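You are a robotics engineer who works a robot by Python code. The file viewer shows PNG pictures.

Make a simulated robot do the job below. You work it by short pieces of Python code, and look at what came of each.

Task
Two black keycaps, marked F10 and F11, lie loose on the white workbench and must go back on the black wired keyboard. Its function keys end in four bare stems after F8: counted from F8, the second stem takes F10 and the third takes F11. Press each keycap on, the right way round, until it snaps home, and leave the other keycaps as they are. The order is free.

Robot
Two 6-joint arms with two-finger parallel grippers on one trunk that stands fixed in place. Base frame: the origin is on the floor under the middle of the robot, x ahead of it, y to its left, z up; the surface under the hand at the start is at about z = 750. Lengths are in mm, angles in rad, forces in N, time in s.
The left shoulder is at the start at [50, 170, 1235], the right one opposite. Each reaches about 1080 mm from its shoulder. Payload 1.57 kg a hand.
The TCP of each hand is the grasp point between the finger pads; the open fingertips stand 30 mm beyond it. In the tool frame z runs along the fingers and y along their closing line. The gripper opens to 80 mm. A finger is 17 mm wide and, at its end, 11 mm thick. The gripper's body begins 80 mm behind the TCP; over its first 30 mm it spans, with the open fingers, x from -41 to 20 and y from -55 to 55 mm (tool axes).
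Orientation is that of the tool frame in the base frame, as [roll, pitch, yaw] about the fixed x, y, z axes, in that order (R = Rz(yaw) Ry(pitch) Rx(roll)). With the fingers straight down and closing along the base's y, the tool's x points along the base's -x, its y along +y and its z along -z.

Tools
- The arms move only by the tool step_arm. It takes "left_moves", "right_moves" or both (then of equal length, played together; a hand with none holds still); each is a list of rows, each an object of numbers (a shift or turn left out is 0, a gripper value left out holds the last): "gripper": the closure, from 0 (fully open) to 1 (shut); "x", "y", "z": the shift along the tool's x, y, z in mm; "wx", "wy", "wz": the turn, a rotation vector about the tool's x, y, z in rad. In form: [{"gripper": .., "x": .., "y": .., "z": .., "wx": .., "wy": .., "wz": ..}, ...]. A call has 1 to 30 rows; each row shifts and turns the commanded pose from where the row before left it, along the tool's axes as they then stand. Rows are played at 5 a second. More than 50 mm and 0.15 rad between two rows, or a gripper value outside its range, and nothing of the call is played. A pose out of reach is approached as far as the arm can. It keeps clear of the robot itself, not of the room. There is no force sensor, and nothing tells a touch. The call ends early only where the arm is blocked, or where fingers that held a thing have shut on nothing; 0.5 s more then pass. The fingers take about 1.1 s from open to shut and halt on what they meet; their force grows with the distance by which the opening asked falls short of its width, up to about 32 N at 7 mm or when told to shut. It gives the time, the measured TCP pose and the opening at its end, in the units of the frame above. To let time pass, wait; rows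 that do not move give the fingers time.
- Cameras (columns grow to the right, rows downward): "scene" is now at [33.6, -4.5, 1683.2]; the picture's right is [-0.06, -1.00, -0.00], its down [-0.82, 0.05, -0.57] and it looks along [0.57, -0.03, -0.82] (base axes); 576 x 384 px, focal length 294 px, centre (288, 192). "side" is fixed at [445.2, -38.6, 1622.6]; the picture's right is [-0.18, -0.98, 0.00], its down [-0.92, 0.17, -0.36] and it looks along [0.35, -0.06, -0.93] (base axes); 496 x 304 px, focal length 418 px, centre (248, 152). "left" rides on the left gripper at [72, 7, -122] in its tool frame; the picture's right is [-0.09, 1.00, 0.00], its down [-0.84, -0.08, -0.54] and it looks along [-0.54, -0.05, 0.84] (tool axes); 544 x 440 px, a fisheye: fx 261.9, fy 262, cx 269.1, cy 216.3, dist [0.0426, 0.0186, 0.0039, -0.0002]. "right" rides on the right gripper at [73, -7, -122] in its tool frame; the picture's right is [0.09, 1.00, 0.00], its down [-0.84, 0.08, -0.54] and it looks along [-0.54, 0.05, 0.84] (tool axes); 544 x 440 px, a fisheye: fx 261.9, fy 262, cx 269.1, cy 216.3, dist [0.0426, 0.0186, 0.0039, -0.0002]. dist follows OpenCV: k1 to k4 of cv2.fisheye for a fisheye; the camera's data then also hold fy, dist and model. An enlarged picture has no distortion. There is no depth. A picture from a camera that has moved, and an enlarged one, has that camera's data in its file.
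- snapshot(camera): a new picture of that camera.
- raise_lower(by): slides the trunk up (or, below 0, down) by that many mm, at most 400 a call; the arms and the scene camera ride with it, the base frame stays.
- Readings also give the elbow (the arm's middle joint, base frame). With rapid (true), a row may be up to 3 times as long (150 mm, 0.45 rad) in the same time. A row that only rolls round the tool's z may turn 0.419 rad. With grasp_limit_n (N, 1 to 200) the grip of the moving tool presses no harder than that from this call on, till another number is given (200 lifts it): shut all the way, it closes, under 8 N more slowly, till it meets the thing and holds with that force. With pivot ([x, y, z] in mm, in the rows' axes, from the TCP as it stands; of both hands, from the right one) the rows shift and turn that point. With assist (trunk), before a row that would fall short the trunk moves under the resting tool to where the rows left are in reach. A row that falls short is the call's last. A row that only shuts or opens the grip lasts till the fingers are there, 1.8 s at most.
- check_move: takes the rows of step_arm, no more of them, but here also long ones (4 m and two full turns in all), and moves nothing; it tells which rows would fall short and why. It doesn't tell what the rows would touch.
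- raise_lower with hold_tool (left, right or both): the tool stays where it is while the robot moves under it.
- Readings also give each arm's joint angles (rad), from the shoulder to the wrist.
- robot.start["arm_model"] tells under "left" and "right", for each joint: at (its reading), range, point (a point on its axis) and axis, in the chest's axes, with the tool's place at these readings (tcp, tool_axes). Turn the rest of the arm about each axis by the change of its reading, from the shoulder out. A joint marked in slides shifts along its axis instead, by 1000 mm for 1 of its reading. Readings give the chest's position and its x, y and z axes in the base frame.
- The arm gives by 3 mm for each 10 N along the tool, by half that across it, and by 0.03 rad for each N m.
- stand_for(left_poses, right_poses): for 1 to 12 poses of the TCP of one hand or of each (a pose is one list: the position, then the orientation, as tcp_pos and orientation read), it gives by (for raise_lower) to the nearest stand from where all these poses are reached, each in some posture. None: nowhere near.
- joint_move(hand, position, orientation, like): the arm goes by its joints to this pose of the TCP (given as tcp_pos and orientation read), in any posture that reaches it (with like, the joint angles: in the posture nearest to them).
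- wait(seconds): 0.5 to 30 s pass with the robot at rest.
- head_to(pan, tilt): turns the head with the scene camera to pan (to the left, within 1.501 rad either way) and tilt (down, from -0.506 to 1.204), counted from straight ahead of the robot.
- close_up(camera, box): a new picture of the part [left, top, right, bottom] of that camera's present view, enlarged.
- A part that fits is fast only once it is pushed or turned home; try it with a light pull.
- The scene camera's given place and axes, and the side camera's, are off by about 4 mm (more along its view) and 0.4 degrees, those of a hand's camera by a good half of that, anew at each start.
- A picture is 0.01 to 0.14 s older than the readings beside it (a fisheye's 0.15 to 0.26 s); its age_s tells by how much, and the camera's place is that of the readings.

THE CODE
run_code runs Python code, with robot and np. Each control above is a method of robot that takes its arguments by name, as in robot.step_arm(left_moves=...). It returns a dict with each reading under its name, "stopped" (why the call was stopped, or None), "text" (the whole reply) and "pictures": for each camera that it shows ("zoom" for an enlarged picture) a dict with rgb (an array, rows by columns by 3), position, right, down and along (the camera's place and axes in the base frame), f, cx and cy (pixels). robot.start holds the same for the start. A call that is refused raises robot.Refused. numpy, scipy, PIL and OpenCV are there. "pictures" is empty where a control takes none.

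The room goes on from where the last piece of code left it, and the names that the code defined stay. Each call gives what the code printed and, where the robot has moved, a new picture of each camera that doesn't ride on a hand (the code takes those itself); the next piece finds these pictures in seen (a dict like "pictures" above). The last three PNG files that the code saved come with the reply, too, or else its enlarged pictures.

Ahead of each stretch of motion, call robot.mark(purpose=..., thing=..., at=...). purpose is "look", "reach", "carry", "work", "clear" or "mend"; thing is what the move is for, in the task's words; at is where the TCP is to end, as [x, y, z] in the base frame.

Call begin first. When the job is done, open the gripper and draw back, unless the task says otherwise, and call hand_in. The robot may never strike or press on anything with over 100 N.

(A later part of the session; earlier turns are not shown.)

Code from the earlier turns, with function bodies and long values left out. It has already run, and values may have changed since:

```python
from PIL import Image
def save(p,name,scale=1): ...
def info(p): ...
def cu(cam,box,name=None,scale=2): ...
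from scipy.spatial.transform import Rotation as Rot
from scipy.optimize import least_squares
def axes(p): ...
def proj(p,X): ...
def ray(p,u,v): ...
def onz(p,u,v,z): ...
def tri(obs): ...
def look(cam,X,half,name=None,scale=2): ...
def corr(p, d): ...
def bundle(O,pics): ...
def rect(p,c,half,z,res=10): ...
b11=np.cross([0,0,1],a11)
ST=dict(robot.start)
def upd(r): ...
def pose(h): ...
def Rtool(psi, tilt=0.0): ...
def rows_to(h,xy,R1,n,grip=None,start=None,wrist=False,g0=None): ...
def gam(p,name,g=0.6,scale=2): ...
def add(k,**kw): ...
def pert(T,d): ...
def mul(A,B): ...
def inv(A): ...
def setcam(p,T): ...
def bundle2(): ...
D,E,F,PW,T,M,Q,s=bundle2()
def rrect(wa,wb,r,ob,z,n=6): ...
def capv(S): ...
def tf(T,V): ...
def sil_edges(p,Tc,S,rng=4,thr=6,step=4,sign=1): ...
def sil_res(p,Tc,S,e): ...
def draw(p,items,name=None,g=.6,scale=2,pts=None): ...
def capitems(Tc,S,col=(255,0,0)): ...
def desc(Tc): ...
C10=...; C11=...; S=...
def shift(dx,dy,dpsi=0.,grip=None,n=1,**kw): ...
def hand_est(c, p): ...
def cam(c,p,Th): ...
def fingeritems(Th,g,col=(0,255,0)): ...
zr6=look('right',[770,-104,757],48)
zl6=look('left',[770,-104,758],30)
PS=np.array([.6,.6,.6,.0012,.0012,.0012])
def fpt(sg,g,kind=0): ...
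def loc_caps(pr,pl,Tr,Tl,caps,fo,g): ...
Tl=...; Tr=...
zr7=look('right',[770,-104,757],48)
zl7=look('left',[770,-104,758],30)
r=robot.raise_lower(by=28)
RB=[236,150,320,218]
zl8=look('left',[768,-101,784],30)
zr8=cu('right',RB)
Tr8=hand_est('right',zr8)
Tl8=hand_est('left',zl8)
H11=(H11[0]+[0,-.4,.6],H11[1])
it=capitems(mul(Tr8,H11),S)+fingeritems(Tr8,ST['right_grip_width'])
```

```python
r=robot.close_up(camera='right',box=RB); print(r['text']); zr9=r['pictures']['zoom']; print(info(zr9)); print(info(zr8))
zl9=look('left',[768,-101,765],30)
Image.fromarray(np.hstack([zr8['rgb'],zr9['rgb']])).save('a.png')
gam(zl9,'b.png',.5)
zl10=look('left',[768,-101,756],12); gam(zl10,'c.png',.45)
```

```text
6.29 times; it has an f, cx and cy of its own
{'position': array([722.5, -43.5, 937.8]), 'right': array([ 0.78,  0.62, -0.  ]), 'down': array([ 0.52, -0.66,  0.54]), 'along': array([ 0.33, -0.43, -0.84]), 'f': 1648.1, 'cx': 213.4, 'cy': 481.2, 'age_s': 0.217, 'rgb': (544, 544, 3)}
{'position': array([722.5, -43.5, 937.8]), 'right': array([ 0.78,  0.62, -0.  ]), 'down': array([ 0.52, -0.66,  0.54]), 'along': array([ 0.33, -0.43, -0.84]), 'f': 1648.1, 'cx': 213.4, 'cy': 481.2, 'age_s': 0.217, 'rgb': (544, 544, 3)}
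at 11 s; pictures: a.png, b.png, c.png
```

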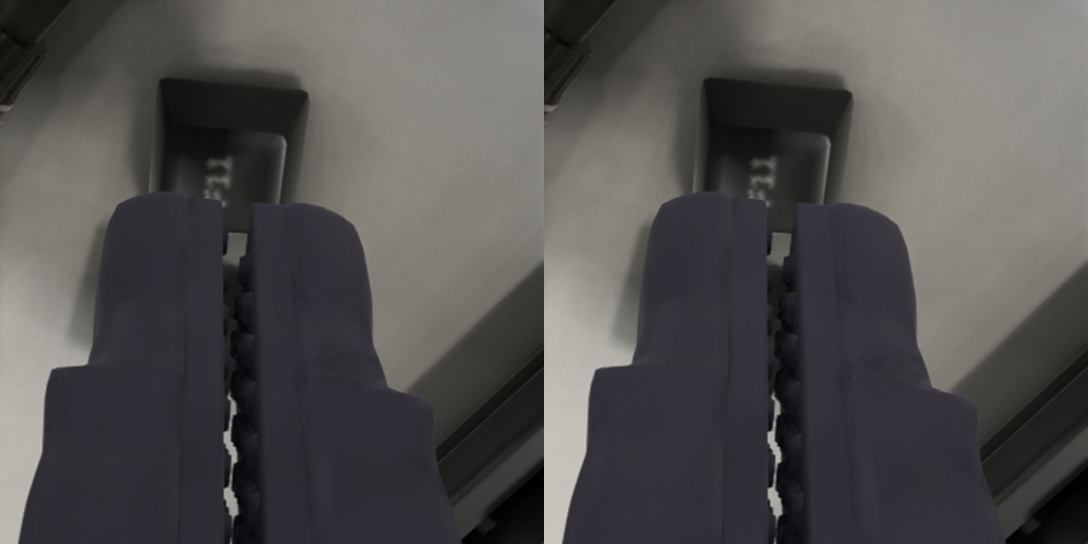

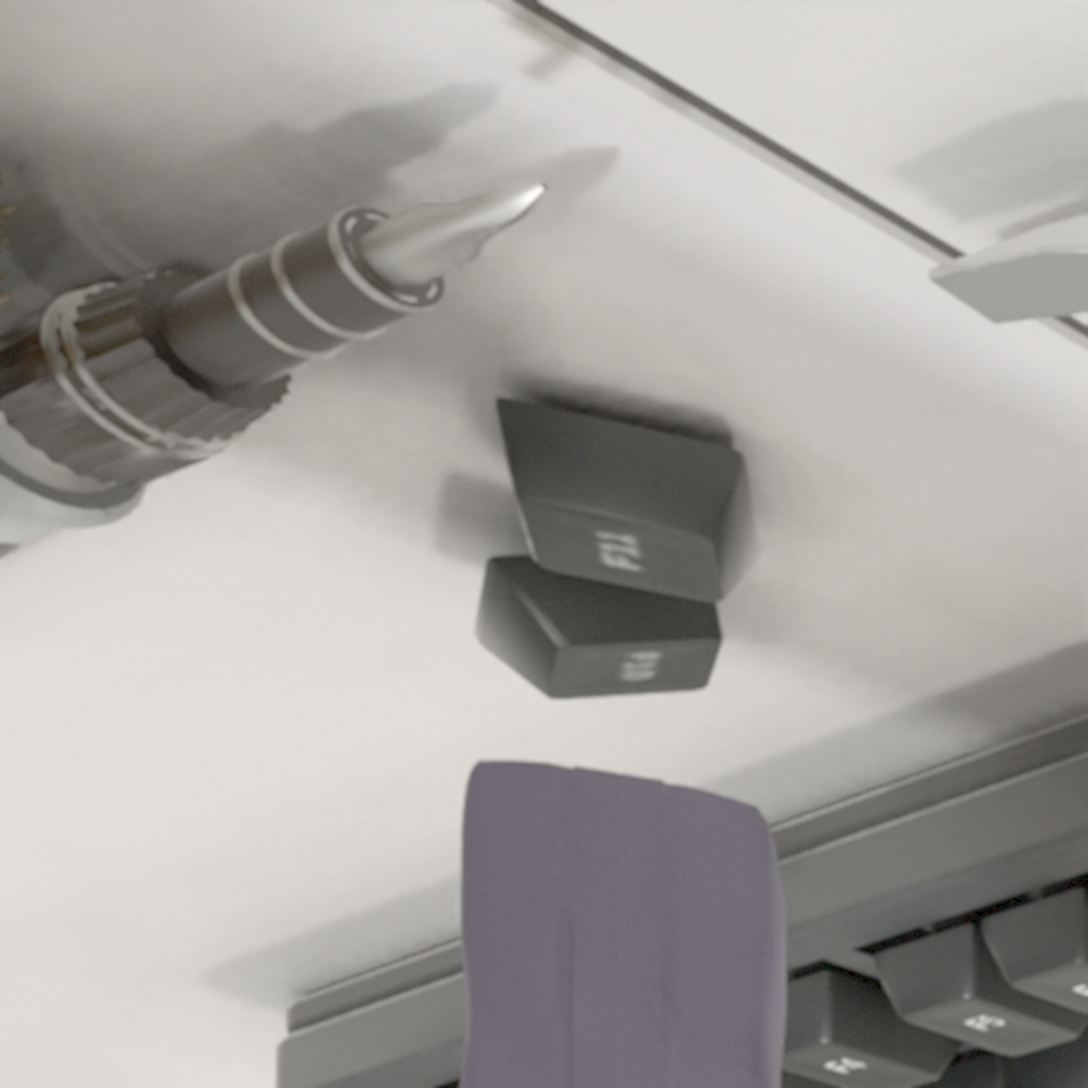

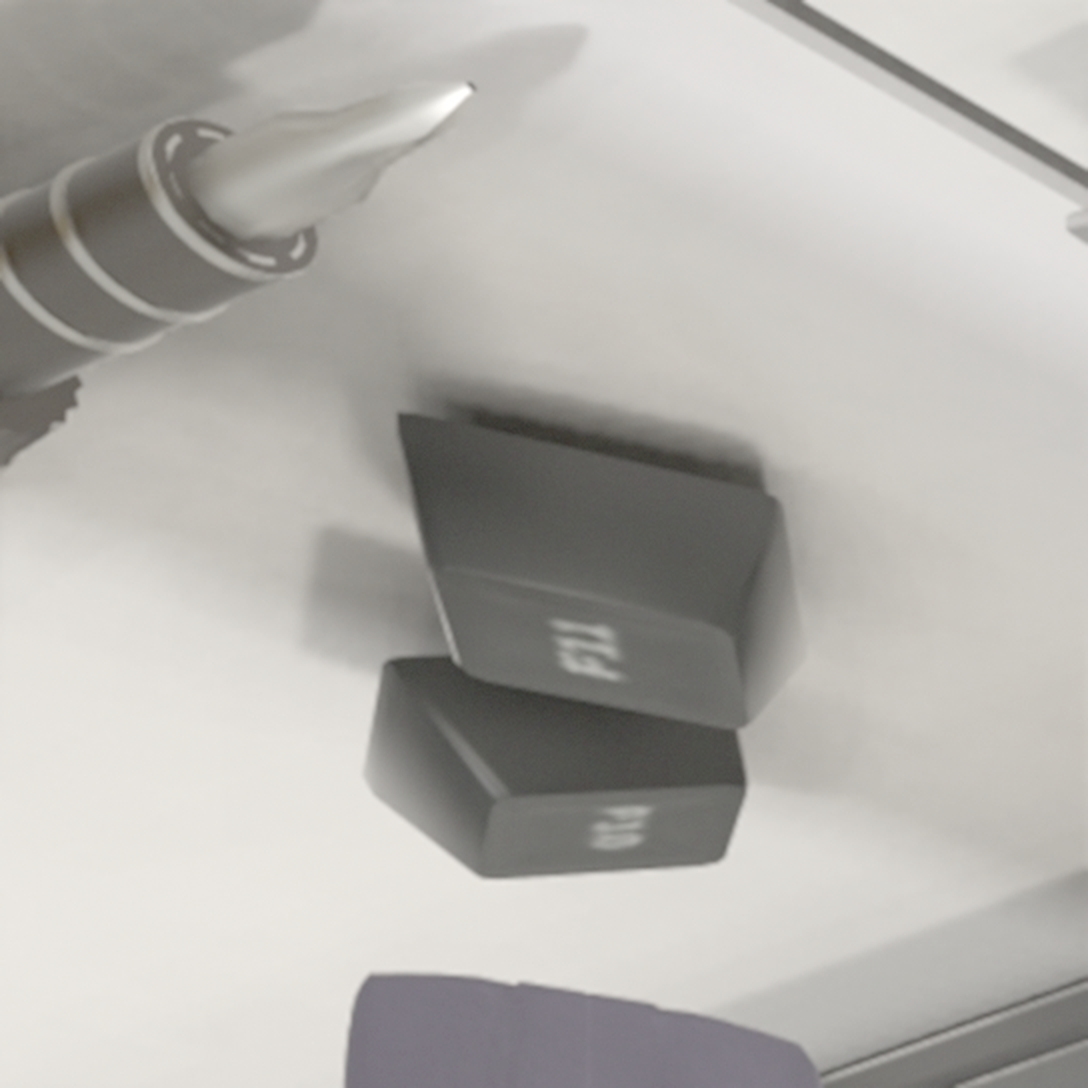

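```python
def Rlean(psi,lean):  # tool x at azimuth psi, wrist leaning toward the tool's -y
    return Rtool(psi)@Rot.from_rotvec([-np.radians(lean),0,0]).as_matrix()
R1=Rlean(123.1,4); print(R1[:,2]@b11)
tipc=np.array([767.93,-100.44,0])+b11*(0.2+0.4)
tcp=tipc-R1[:,2]*29.85
rr,pr=rows_to('right',tcp,R1,3,grip=1-20.7/80,start=(np.array([767.5,-101.1,815.6]),pose('right')[1]))
print(pr)
robot.mark(purpose='mend',thing='F11 keycap',at=[float(tcp[0]),float(tcp[1]),785.2])
r=robot.step_arm(right_moves=rr); upd(r)
r=robot.raise_lower(by=-21); upd(r)
r=robot.wait(seconds=0.5); upd(r)
zr6=cu('right',[232,150,324,240]); zl6=look('left',[770,-104,758],30)
Tr=hand_est('right',zr6); Tl=hand_est('left',zl6); print(desc(Tr),desc(Tl))
it=capitems(C11,S)+capitems(C10,S)+fingeritems(Tr,ST['right_grip_width'])
draw(cam('right',zr6,Tr),it,'a.png'); draw(cam('left',zl6,Tl),[],'b.png');
```

```text
-0.06975604876381591
[ 765.68 -101.9   816.14]
stopped: None t 11.6
left [760.9, 115.1, 900.4] [3.14, 0.91, 2.794] 80.1 [0.007, 0.0, 0.058, 0.089, 0.419, -0.737, -0.543]
right [766.6, -100.9, 816.2] [3.072, 0.004, 2.149] 21.2 [-0.087, 0.0, 0.148, 0.155, 0.028, -1.506, 1.08]
chest [1.9, -0.2, 1036.2]
stopped: None t 12.5
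left [762.5, 115.4, 881.4] [3.14, 0.91, 2.794] 80.1 [0.007, 0.0, 0.059, 0.089, 0.419, -0.737, -0.543]
right [764.4, -101.7, 796.6] [3.072, 0.004, 2.149] 21.2 [-0.087, 0.0, 0.148, 0.155, 0.03, -1.506, 1.08]
chest [0.3, 0.6, 1015.7]
stopped: None t 13.1
left [762.5, 115.5, 881.3] [3.14, 0.91, 2.794] 80.1 [0.007, 0.0, 0.059, 0.089, 0.419, -0.738, -0.543]
right [764.4, -101.7, 796.6] [3.072, 0.004, 2.149] 21.2 [-0.087, 0.0, 0.148, 0.155, 0.03, -1.506, 1.08]
chest [0.4, 0.6, 1015.7]
(array([ 764.38, -101.55,  796.08]), array([123.07,   0.25, 176.04])) (array([761.88, 115.4 , 881.2 ]), array([160.02,  52.16, 179.9 ]))
at 13 s; pictures: scene, side, a.png, b.png
```

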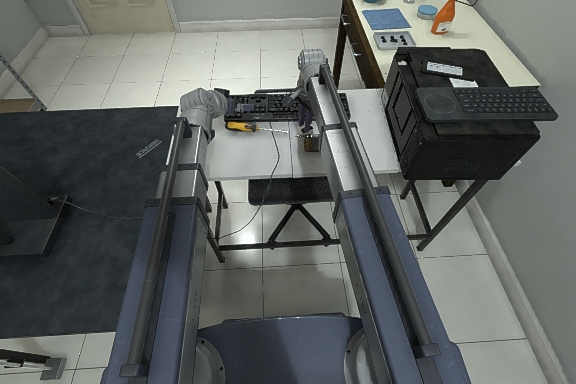

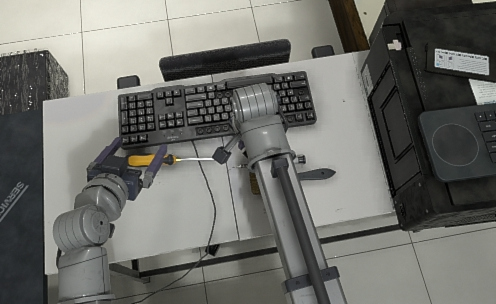

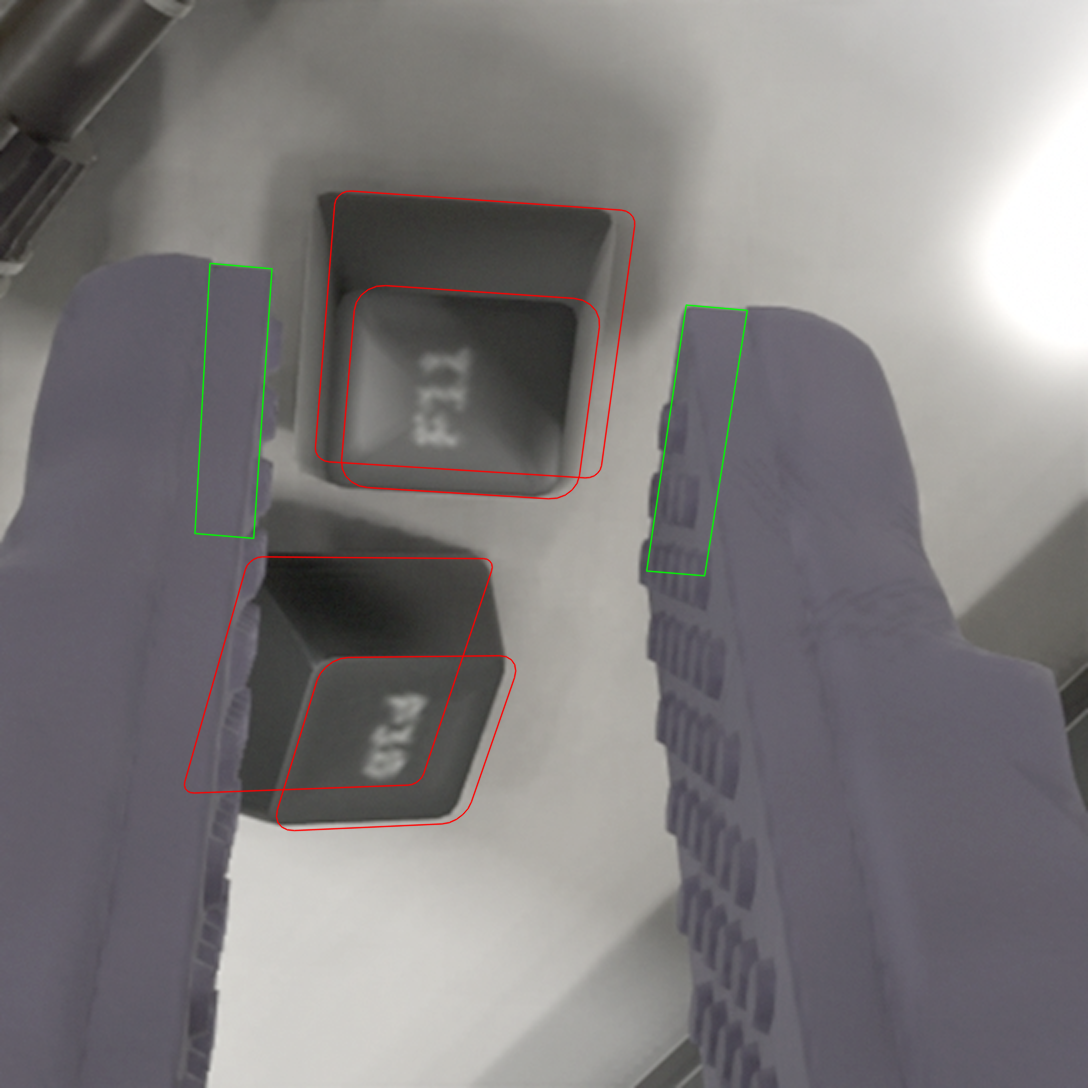

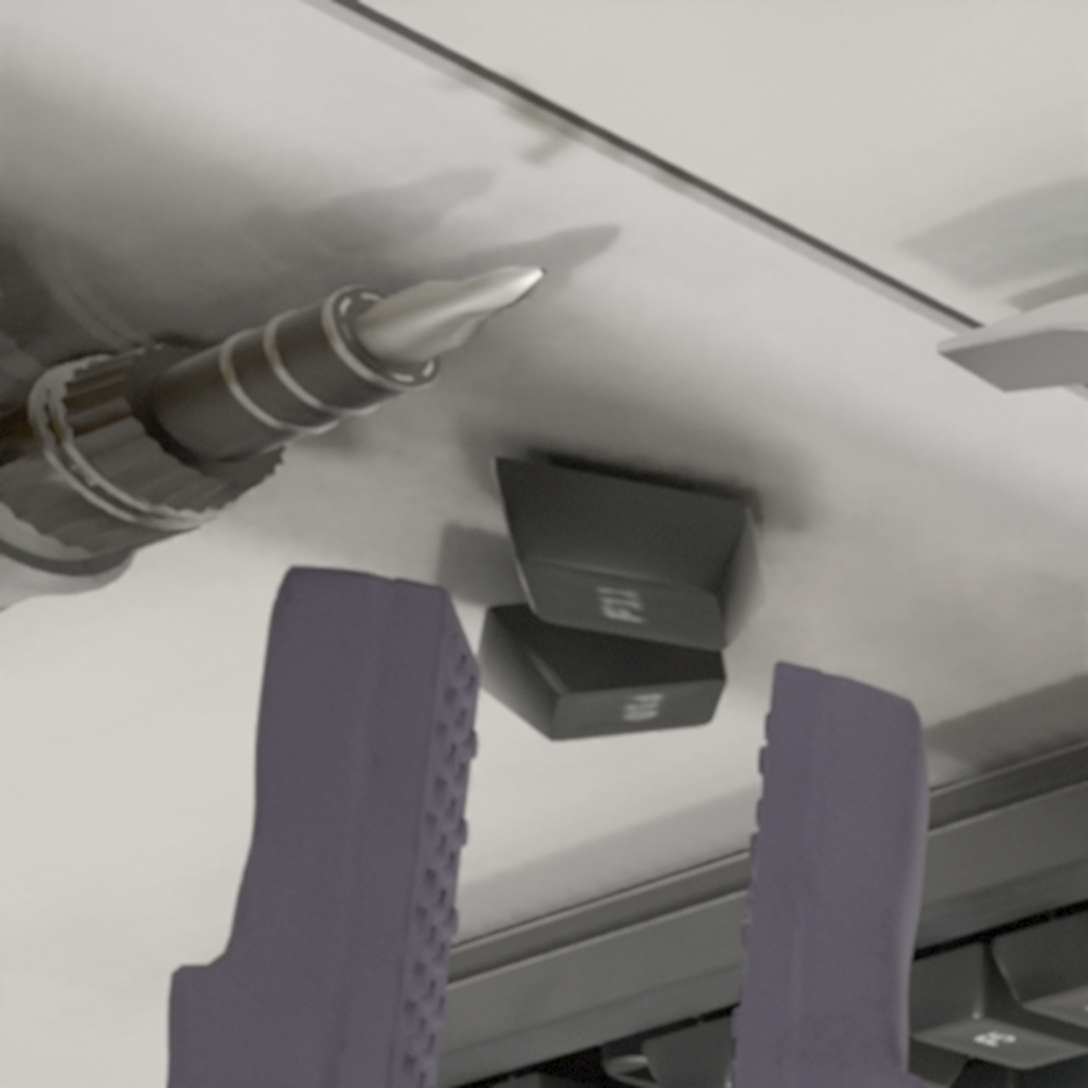

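```python
C11=(C11[0]+b11*0.6,C11[1])
Tr,Tl=loc_caps(zr6,zl6,hand_est('right',zr6),hand_est('left',zl6),[C11,C10],[(-1,0,(446,589)),(1,0,(777,661)),(-1,1,(397,579)),(1,1,(824,669))],21.2)
print(desc(Tr),desc(Tl)); print('tip in cap',tf(mul(inv(C11),Tr),np.array([0,0,F[0]])))
it=capitems(C11,S)+capitems(C10,S)+fingeritems(Tr,ST['right_grip_width'])
Image.fromarray(np.hstack([draw(cam('right',zr6,Tr),it)[150:900,150:800],draw(cam('left',zl6,Tl),it)[250:1000,250:900]])).save('a.png')
print('outer corner',tf(Tr,np.array([8.5,-21.6-.7,30])))
```

```text
fres [ 0.24 -0.11  0.4  -0.04 -2.1  -1.1  -0.1   1.45]
(array([ 764.7 , -100.89,  796.82]), array([123.09,   0.3 , 176.07])) (array([760.65, 115.5 , 881.08]), array([159.97,  52.15, 179.87]))
tip in cap [ 1.4  -0.01 14.17]
outer corner [ 743.23 -104.93  765.32]
at 13 s; pictures: a.png
```

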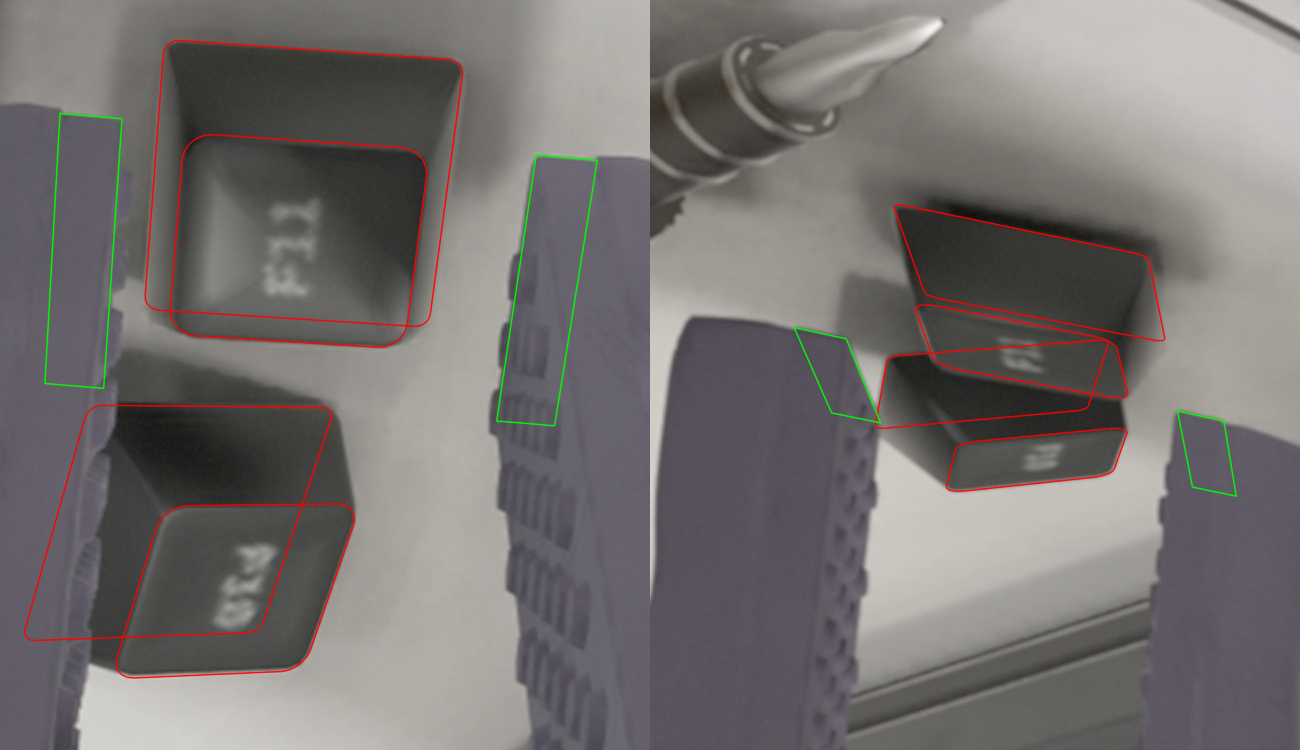

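```python
robot.mark(purpose='mend',thing='F11 keycap',at=[766.5,-102.3,785.1])
r=shift(1.8,-1.45)
r=robot.raise_lower(by=-11.7); upd(r)
r=robot.wait(seconds=0.5)
zr6=cu('right',[232,150,324,240]); zl6=look('left',[770,-104,758],30)
Tr=hand_est('right',zr6); Tl=hand_est('left',zl6); print(desc(Tr),desc(Tl))
it=capitems(C11,S)+capitems(C10,S)+fingeritems(Tr,ST['right_grip_width'])
draw(cam('right',zr6,Tr),it,'a.png'); draw(cam('left',zl6,Tl),[],'b.png');
```

```text
stopped: None t 13.7
left [762.5, 115.4, 881.3] [3.14, 0.91, 2.794] 80.1 [0.007, 0.0, 0.059, 0.089, 0.419, -0.738, -0.543]
right [766.1, -101.5, 797.0] [3.067, -0.001, 2.148] 21.2 [-0.084, 0.0, 0.148, 0.157, 0.037, -1.506, 1.077]
chest [0.4, 0.6, 1015.7]
stopped: None t 14.5
left [761.1, 115.7, 870.4] [3.14, 0.91, 2.794] 80.1 [0.007, 0.0, 0.059, 0.089, 0.421, -0.737, -0.545]
right [766.5, -101.9, 785.3] [3.067, -0.001, 2.148] 21.2 [-0.084, 0.0, 0.148, 0.157, 0.037, -1.506, 1.075]
chest [0.6, -0.3, 1003.8]
(array([ 767.26, -101.65,  784.54]), array([123.07,  -0.01, 175.71])) (array([760.56, 115.22, 869.28]), array([160.05,  52.11, 179.94]))
at 15 s; pictures: scene, side, a.png, b.png
```

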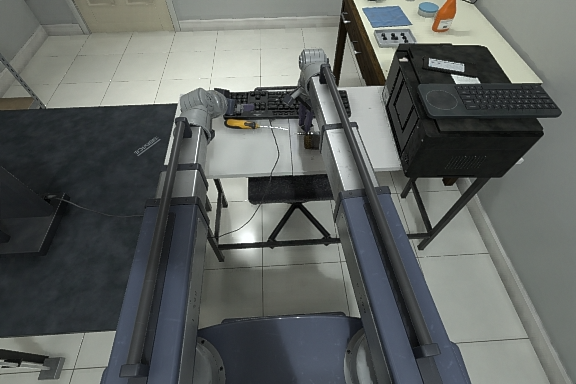

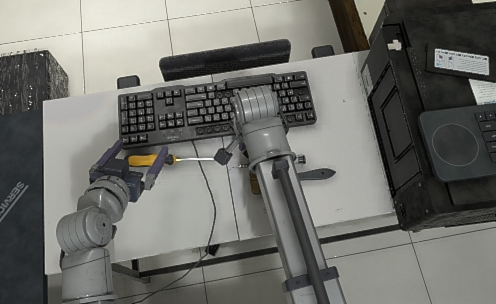

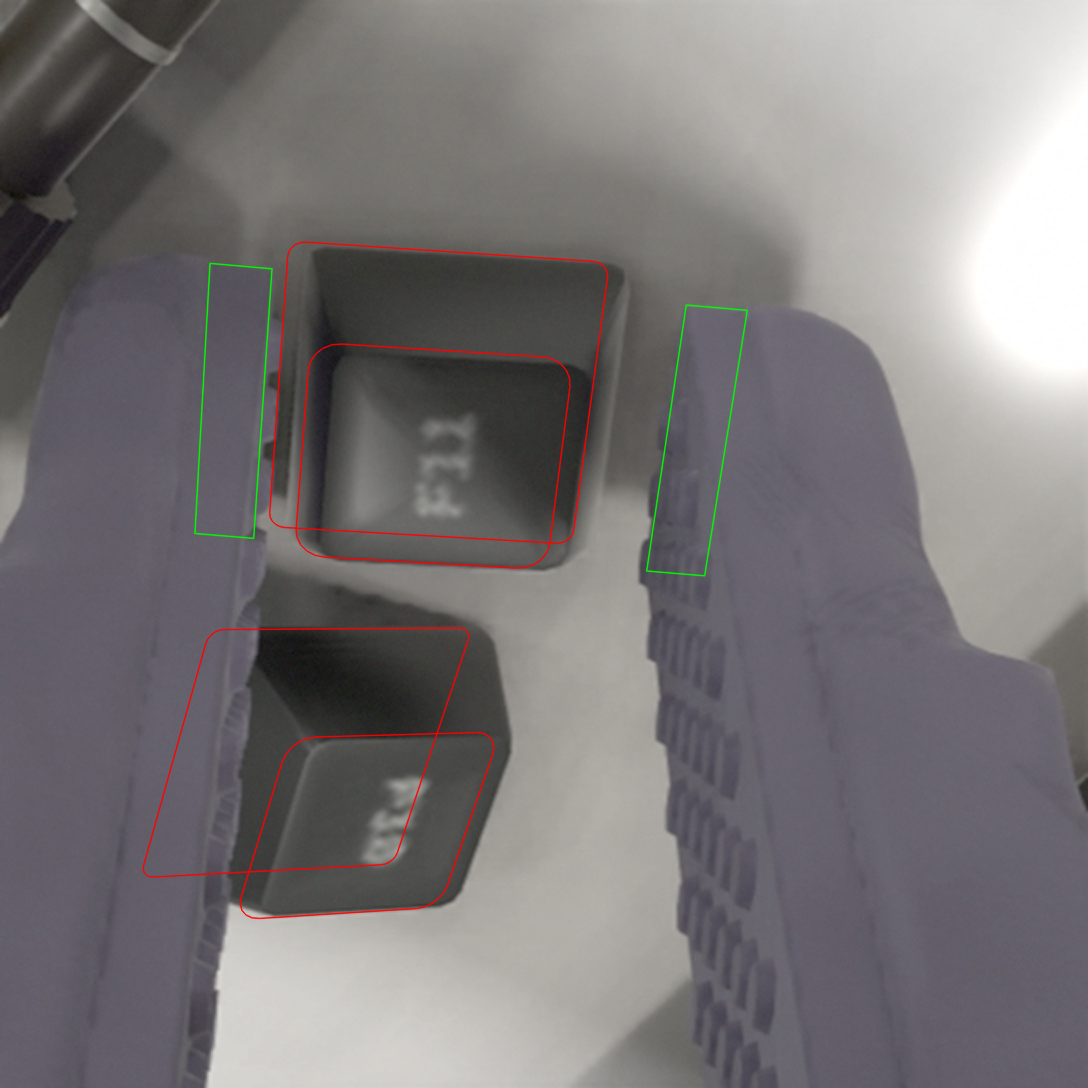

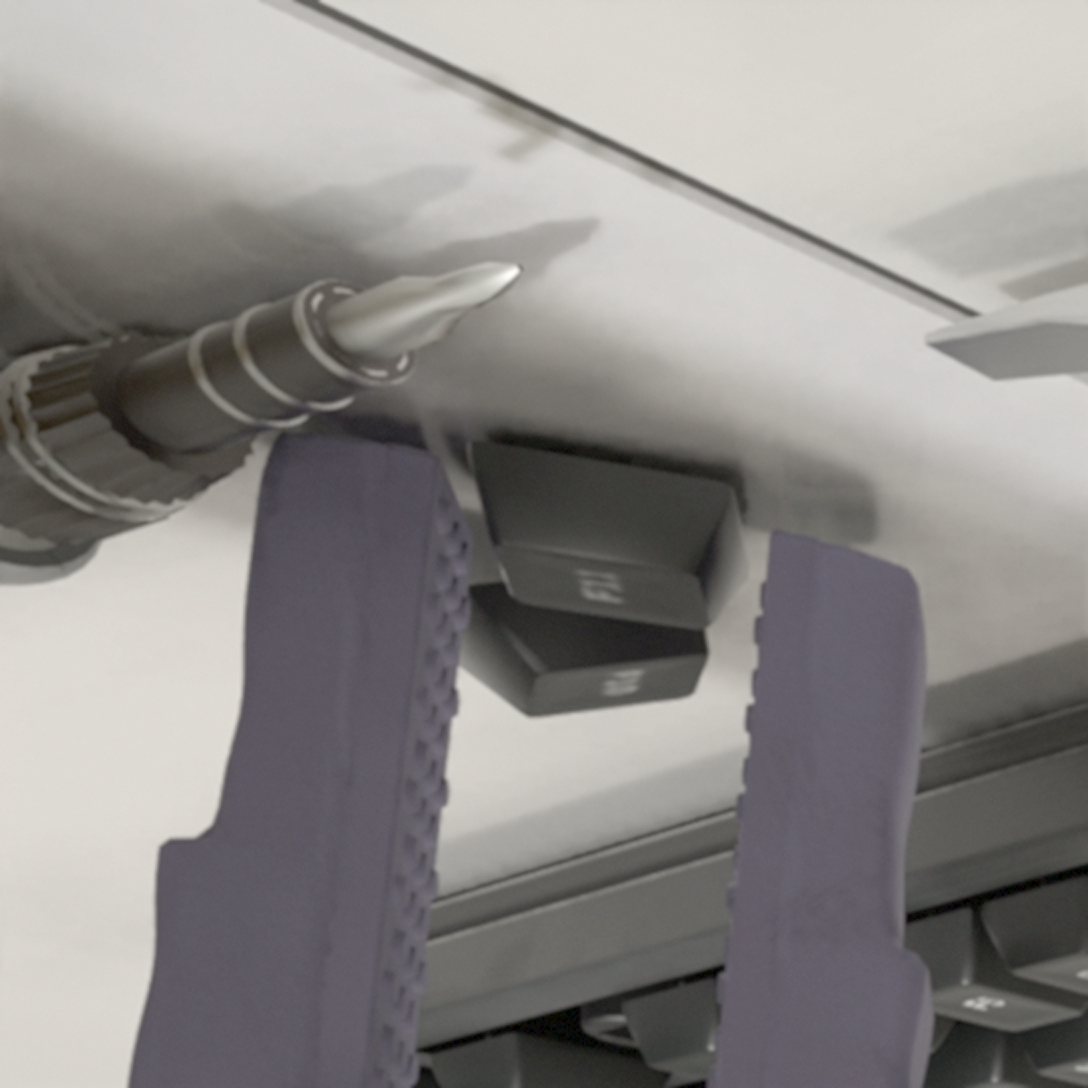

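```python
Tr,Tl=loc_caps(zr6,zl6,hand_est('right',zr6),hand_est('left',zl6),[C11,C10],[(-1,0,(438,455)),(1,0,(773,531)),(-1,1,(388,444)),(1,1,(821,540))],21.2)
print(desc(Tr),desc(Tl)); print('tip in cap',tf(mul(inv(C11),Tr),np.array([0,0,F[0]])))
robot.mark(purpose='mend',thing='F11 keycap',at=[766.5,-102.3,785.1])
r=robot.step_arm(right_moves=[{'gripper':1.0}],grasp_limit_n=3); upd(r)
g1=cu('right',RB); l1=look('left',[770,-104,758],30)
r=robot.wait(seconds=0.8); upd(r)
g2=cu('right',RB); l2=look('left',[770,-104,758],30)
it=capitems(C11,S)+capitems(C10,S)+fingeritems(Tr,ST['right_grip_width'])
for n,(a,b) in dict(a=(g1,l1),b=(g2,l2)).items():
    Image.fromarray(np.hstack([draw(cam('right',a,Tr),it)[250:1080,150:800],draw(cam('left',b,Tl),it)[250:1080,250:900]])).save(n+'.png')
```

```text
fres [ 0.44  0.44  0.73 -0.56 -1.65 -0.11 -0.06  0.47]
(array([ 766.1 , -101.89,  785.14]), array([123.05,   0.03, 175.72])) (array([760.49, 115.65, 869.28]), array([160.06,  52.11, 179.94]))
tip in cap [-0.21 -0.56  2.51]
stopped: None t 16.3
left [761.1, 115.7, 870.2] [3.14, 0.91, 2.794] 80.1 [0.007, 0.0, 0.059, 0.089, 0.419, -0.738, -0.545]
right [766.6, -101.6, 785.2] [3.067, -0.001, 2.148] 16.1 [-0.084, 0.0, 0.148, 0.155, 0.037, -1.506, 1.077]
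chest [0.6, -0.3, 1003.8]
stopped: None t 17.1
left [761.1, 115.7, 870.3] [3.14, 0.91, 2.794] 80.1 [0.007, 0.0, 0.059, 0.089, 0.421, -0.737, -0.545]
right [766.4, -101.5, 785.3] [3.067, -0.001, 2.148] 16.1 [-0.084, 0.0, 0.148, 0.155, 0.037, -1.506, 1.077]
chest [0.6, -0.3, 1003.8]
at 17 s; pictures: scene, side, a.png, b.png
```

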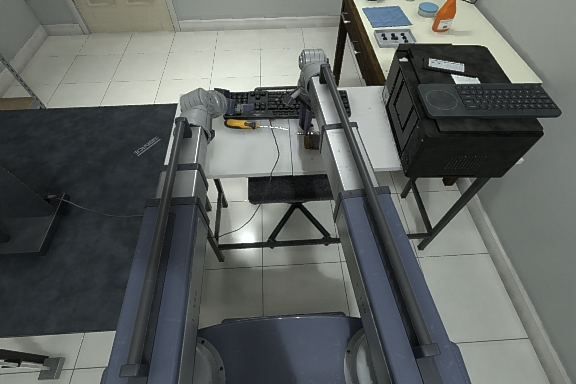

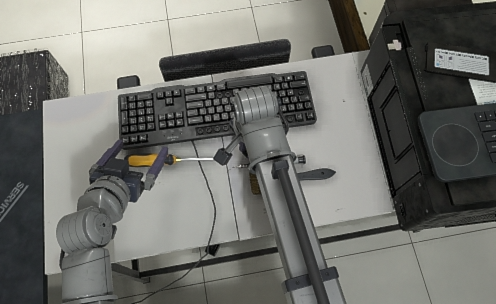

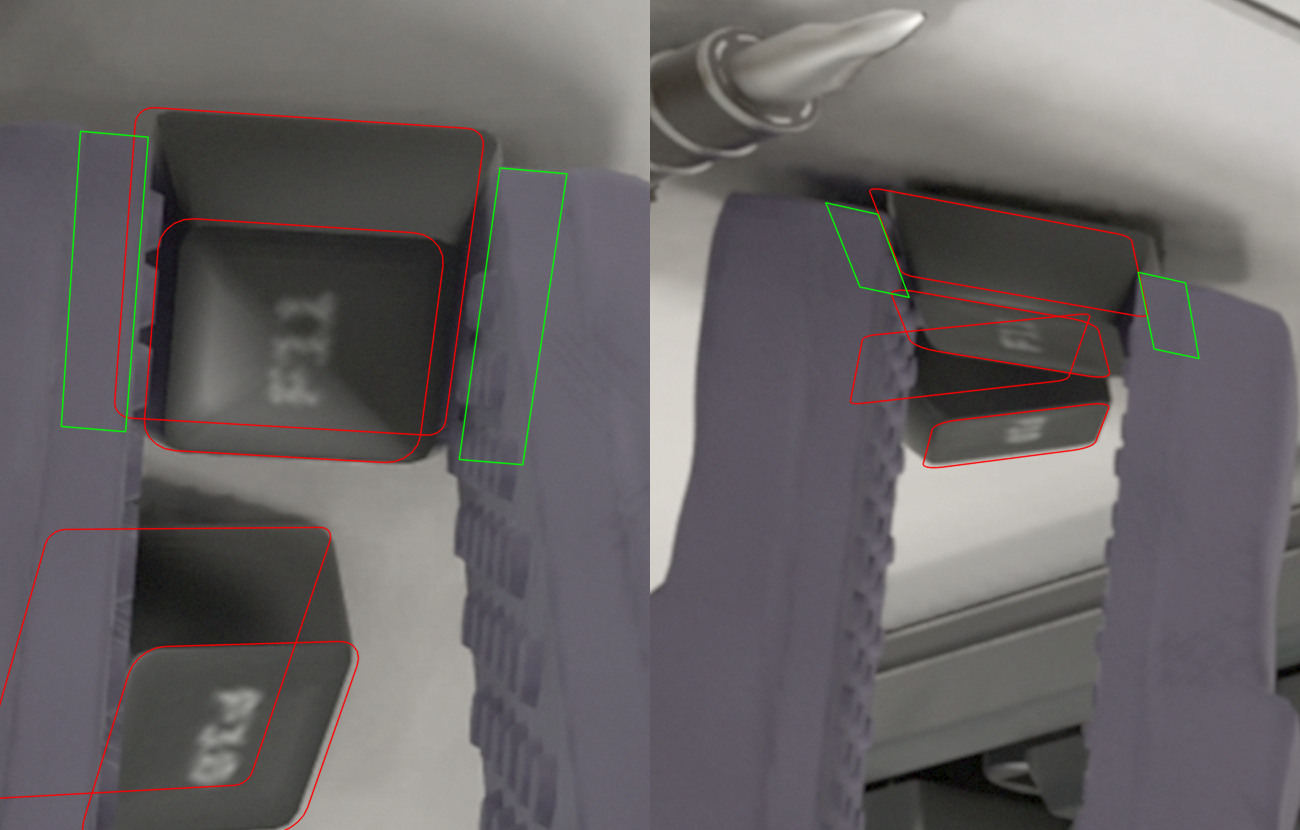

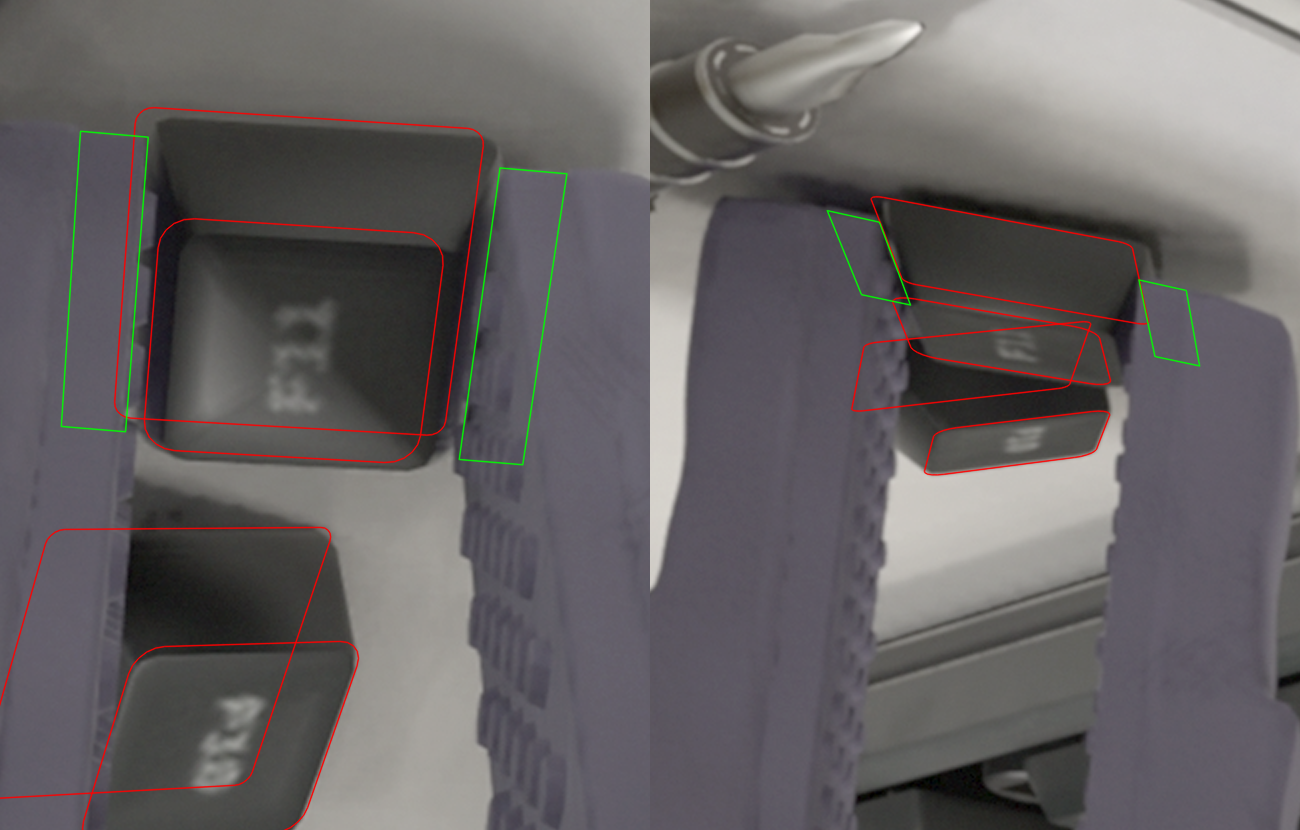

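```python
robot.mark(purpose='carry',thing='F11 keycap',at=[766.3,-101.8,790])
r=robot.raise_lower(by=5); upd(r)
g3=cu('right',RB)
r=robot.wait(seconds=0.6); upd(r)
g4=cu('right',RB); l4=look('left',[770,-104,760],30)
it=capitems(C11,S)+fingeritems(Tr,16.1)
Image.fromarray(np.hstack([draw(cam('right',a,Tr),it)[300:800,200:750] for a in(g2,g3,g4)])).save('a.png')
gam(l4,'b.png')
```

```text
stopped: None t 18.2
left [760.7, 113.7, 873.4] [3.14, 0.91, 2.794] 80.1 [0.007, 0.0, 0.059, 0.089, 0.417, -0.737, -0.541]
right [766.9, -101.8, 790.1] [3.069, -0.004, 2.146] 11.2 [-0.084, 0.0, 0.15, 0.157, 0.037, -1.51, 1.077]
chest [-0.1, -0.2, 1009.4]
stopped: None t 19.5
left [760.3, 113.6, 873.8] [3.14, 0.91, 2.794] 80.1 [0.007, 0.0, 0.059, 0.089, 0.419, -0.737, -0.543]
right [766.0, -103.2, 790.0] [3.075, -0.003, 2.146] 7.6 [-0.084, 0.0, 0.148, 0.157, 0.035, -1.511, 1.077]
chest [-0.5, -0.2, 1009.4]
at 21 s; pictures: scene, side, a.png, b.png
```

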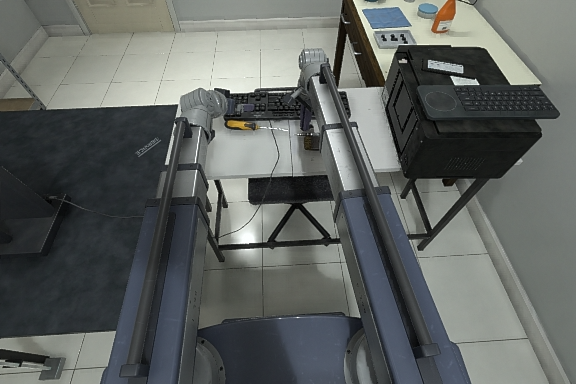

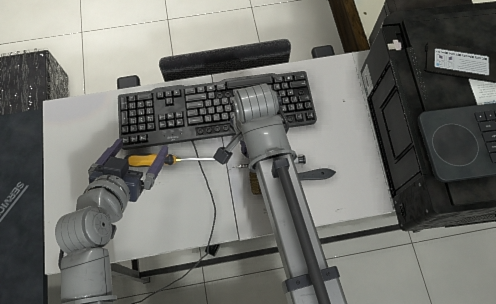

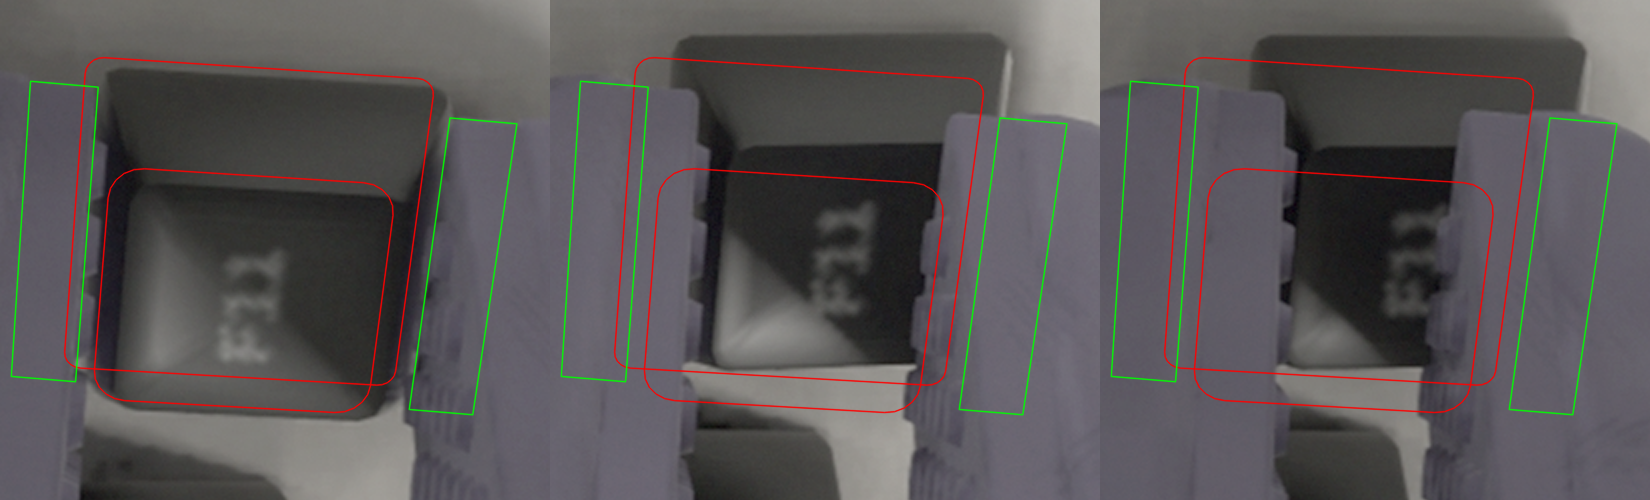

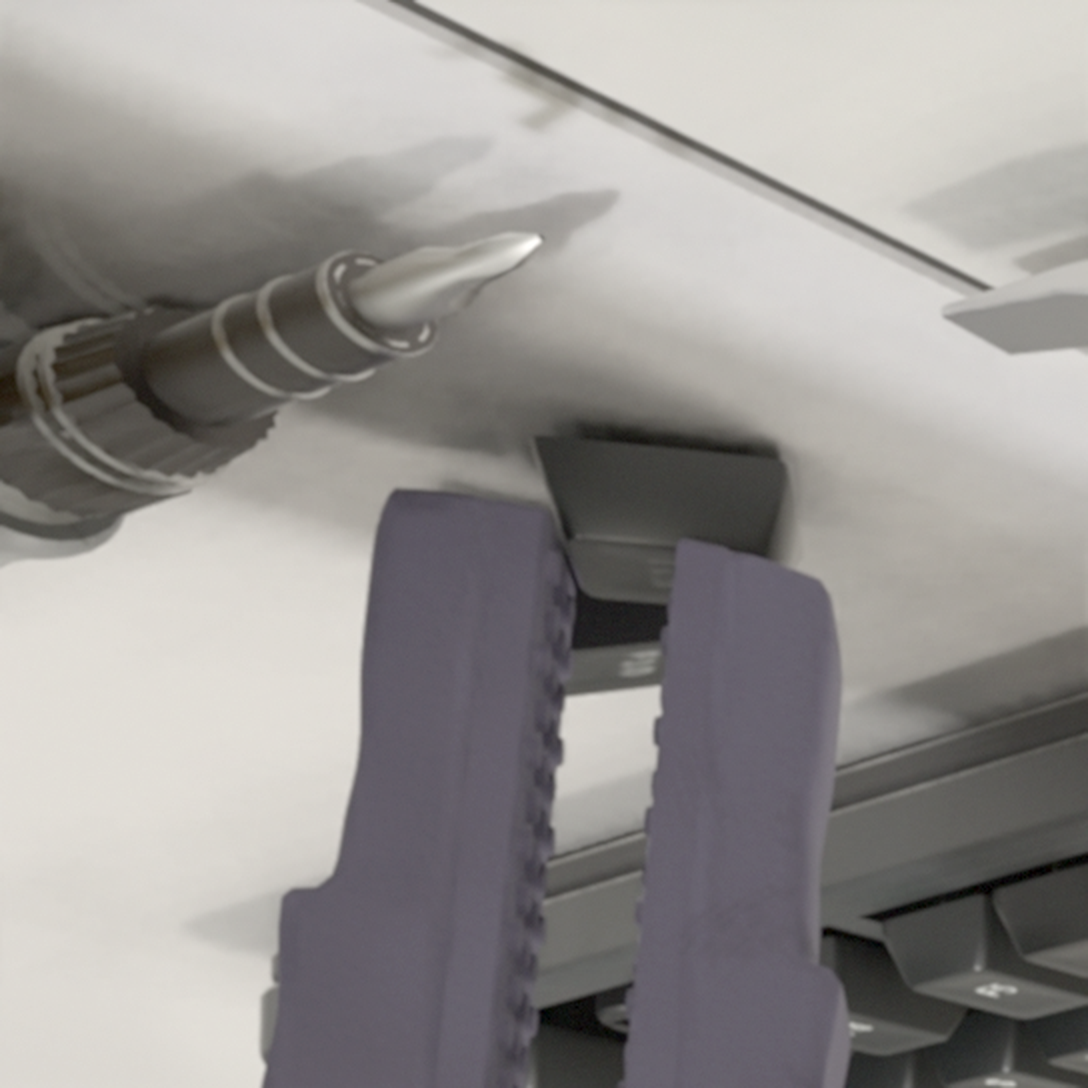

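```python
g5=cu('right',RB); l5=look('left',[770,-104,760],30)
robot.mark(purpose='mend',thing='F11 keycap',at=[766.3,-101.8,790])
r=robot.step_arm(right_moves=[{'gripper':1-21/80}]); upd(r)
r=robot.wait(seconds=0.5); upd(r)
zr6=cu('right',[232,150,324,240]); zl6=look('left',[770,-104,758],30)
Image.fromarray(np.hstack([draw(g5,[],scale=1),draw(l5,[],scale=1)])).save('a.png')
gam(zr6,'b.png'); gam(zl6,'c.png')
```

```text
stopped: None t 25.0
left [761.0, 113.6, 873.0] [3.14, 0.91, 2.794] 80.1 [0.007, 0.0, 0.059, 0.089, 0.419, -0.737, -0.543]
right [766.5, -102.4, 788.4] [3.075, -0.003, 2.146] 21.2 [-0.084, 0.0, 0.15, 0.157, 0.035, -1.511, 1.077]
chest [0.3, -0.2, 1009.2]
stopped: None t 25.7
left [760.8, 113.5, 873.2] [3.14, 0.91, 2.794] 80.1 [0.007, 0.0, 0.059, 0.089, 0.419, -0.737, -0.543]
right [766.9, -102.3, 788.7] [3.075, -0.003, 2.146] 21.2 [-0.084, 0.0, 0.15, 0.157, 0.035, -1.511, 1.077]
chest [0.2, -0.2, 1009.3]
at 26 s; pictures: scene, side, a.png, b.png, c.png
```

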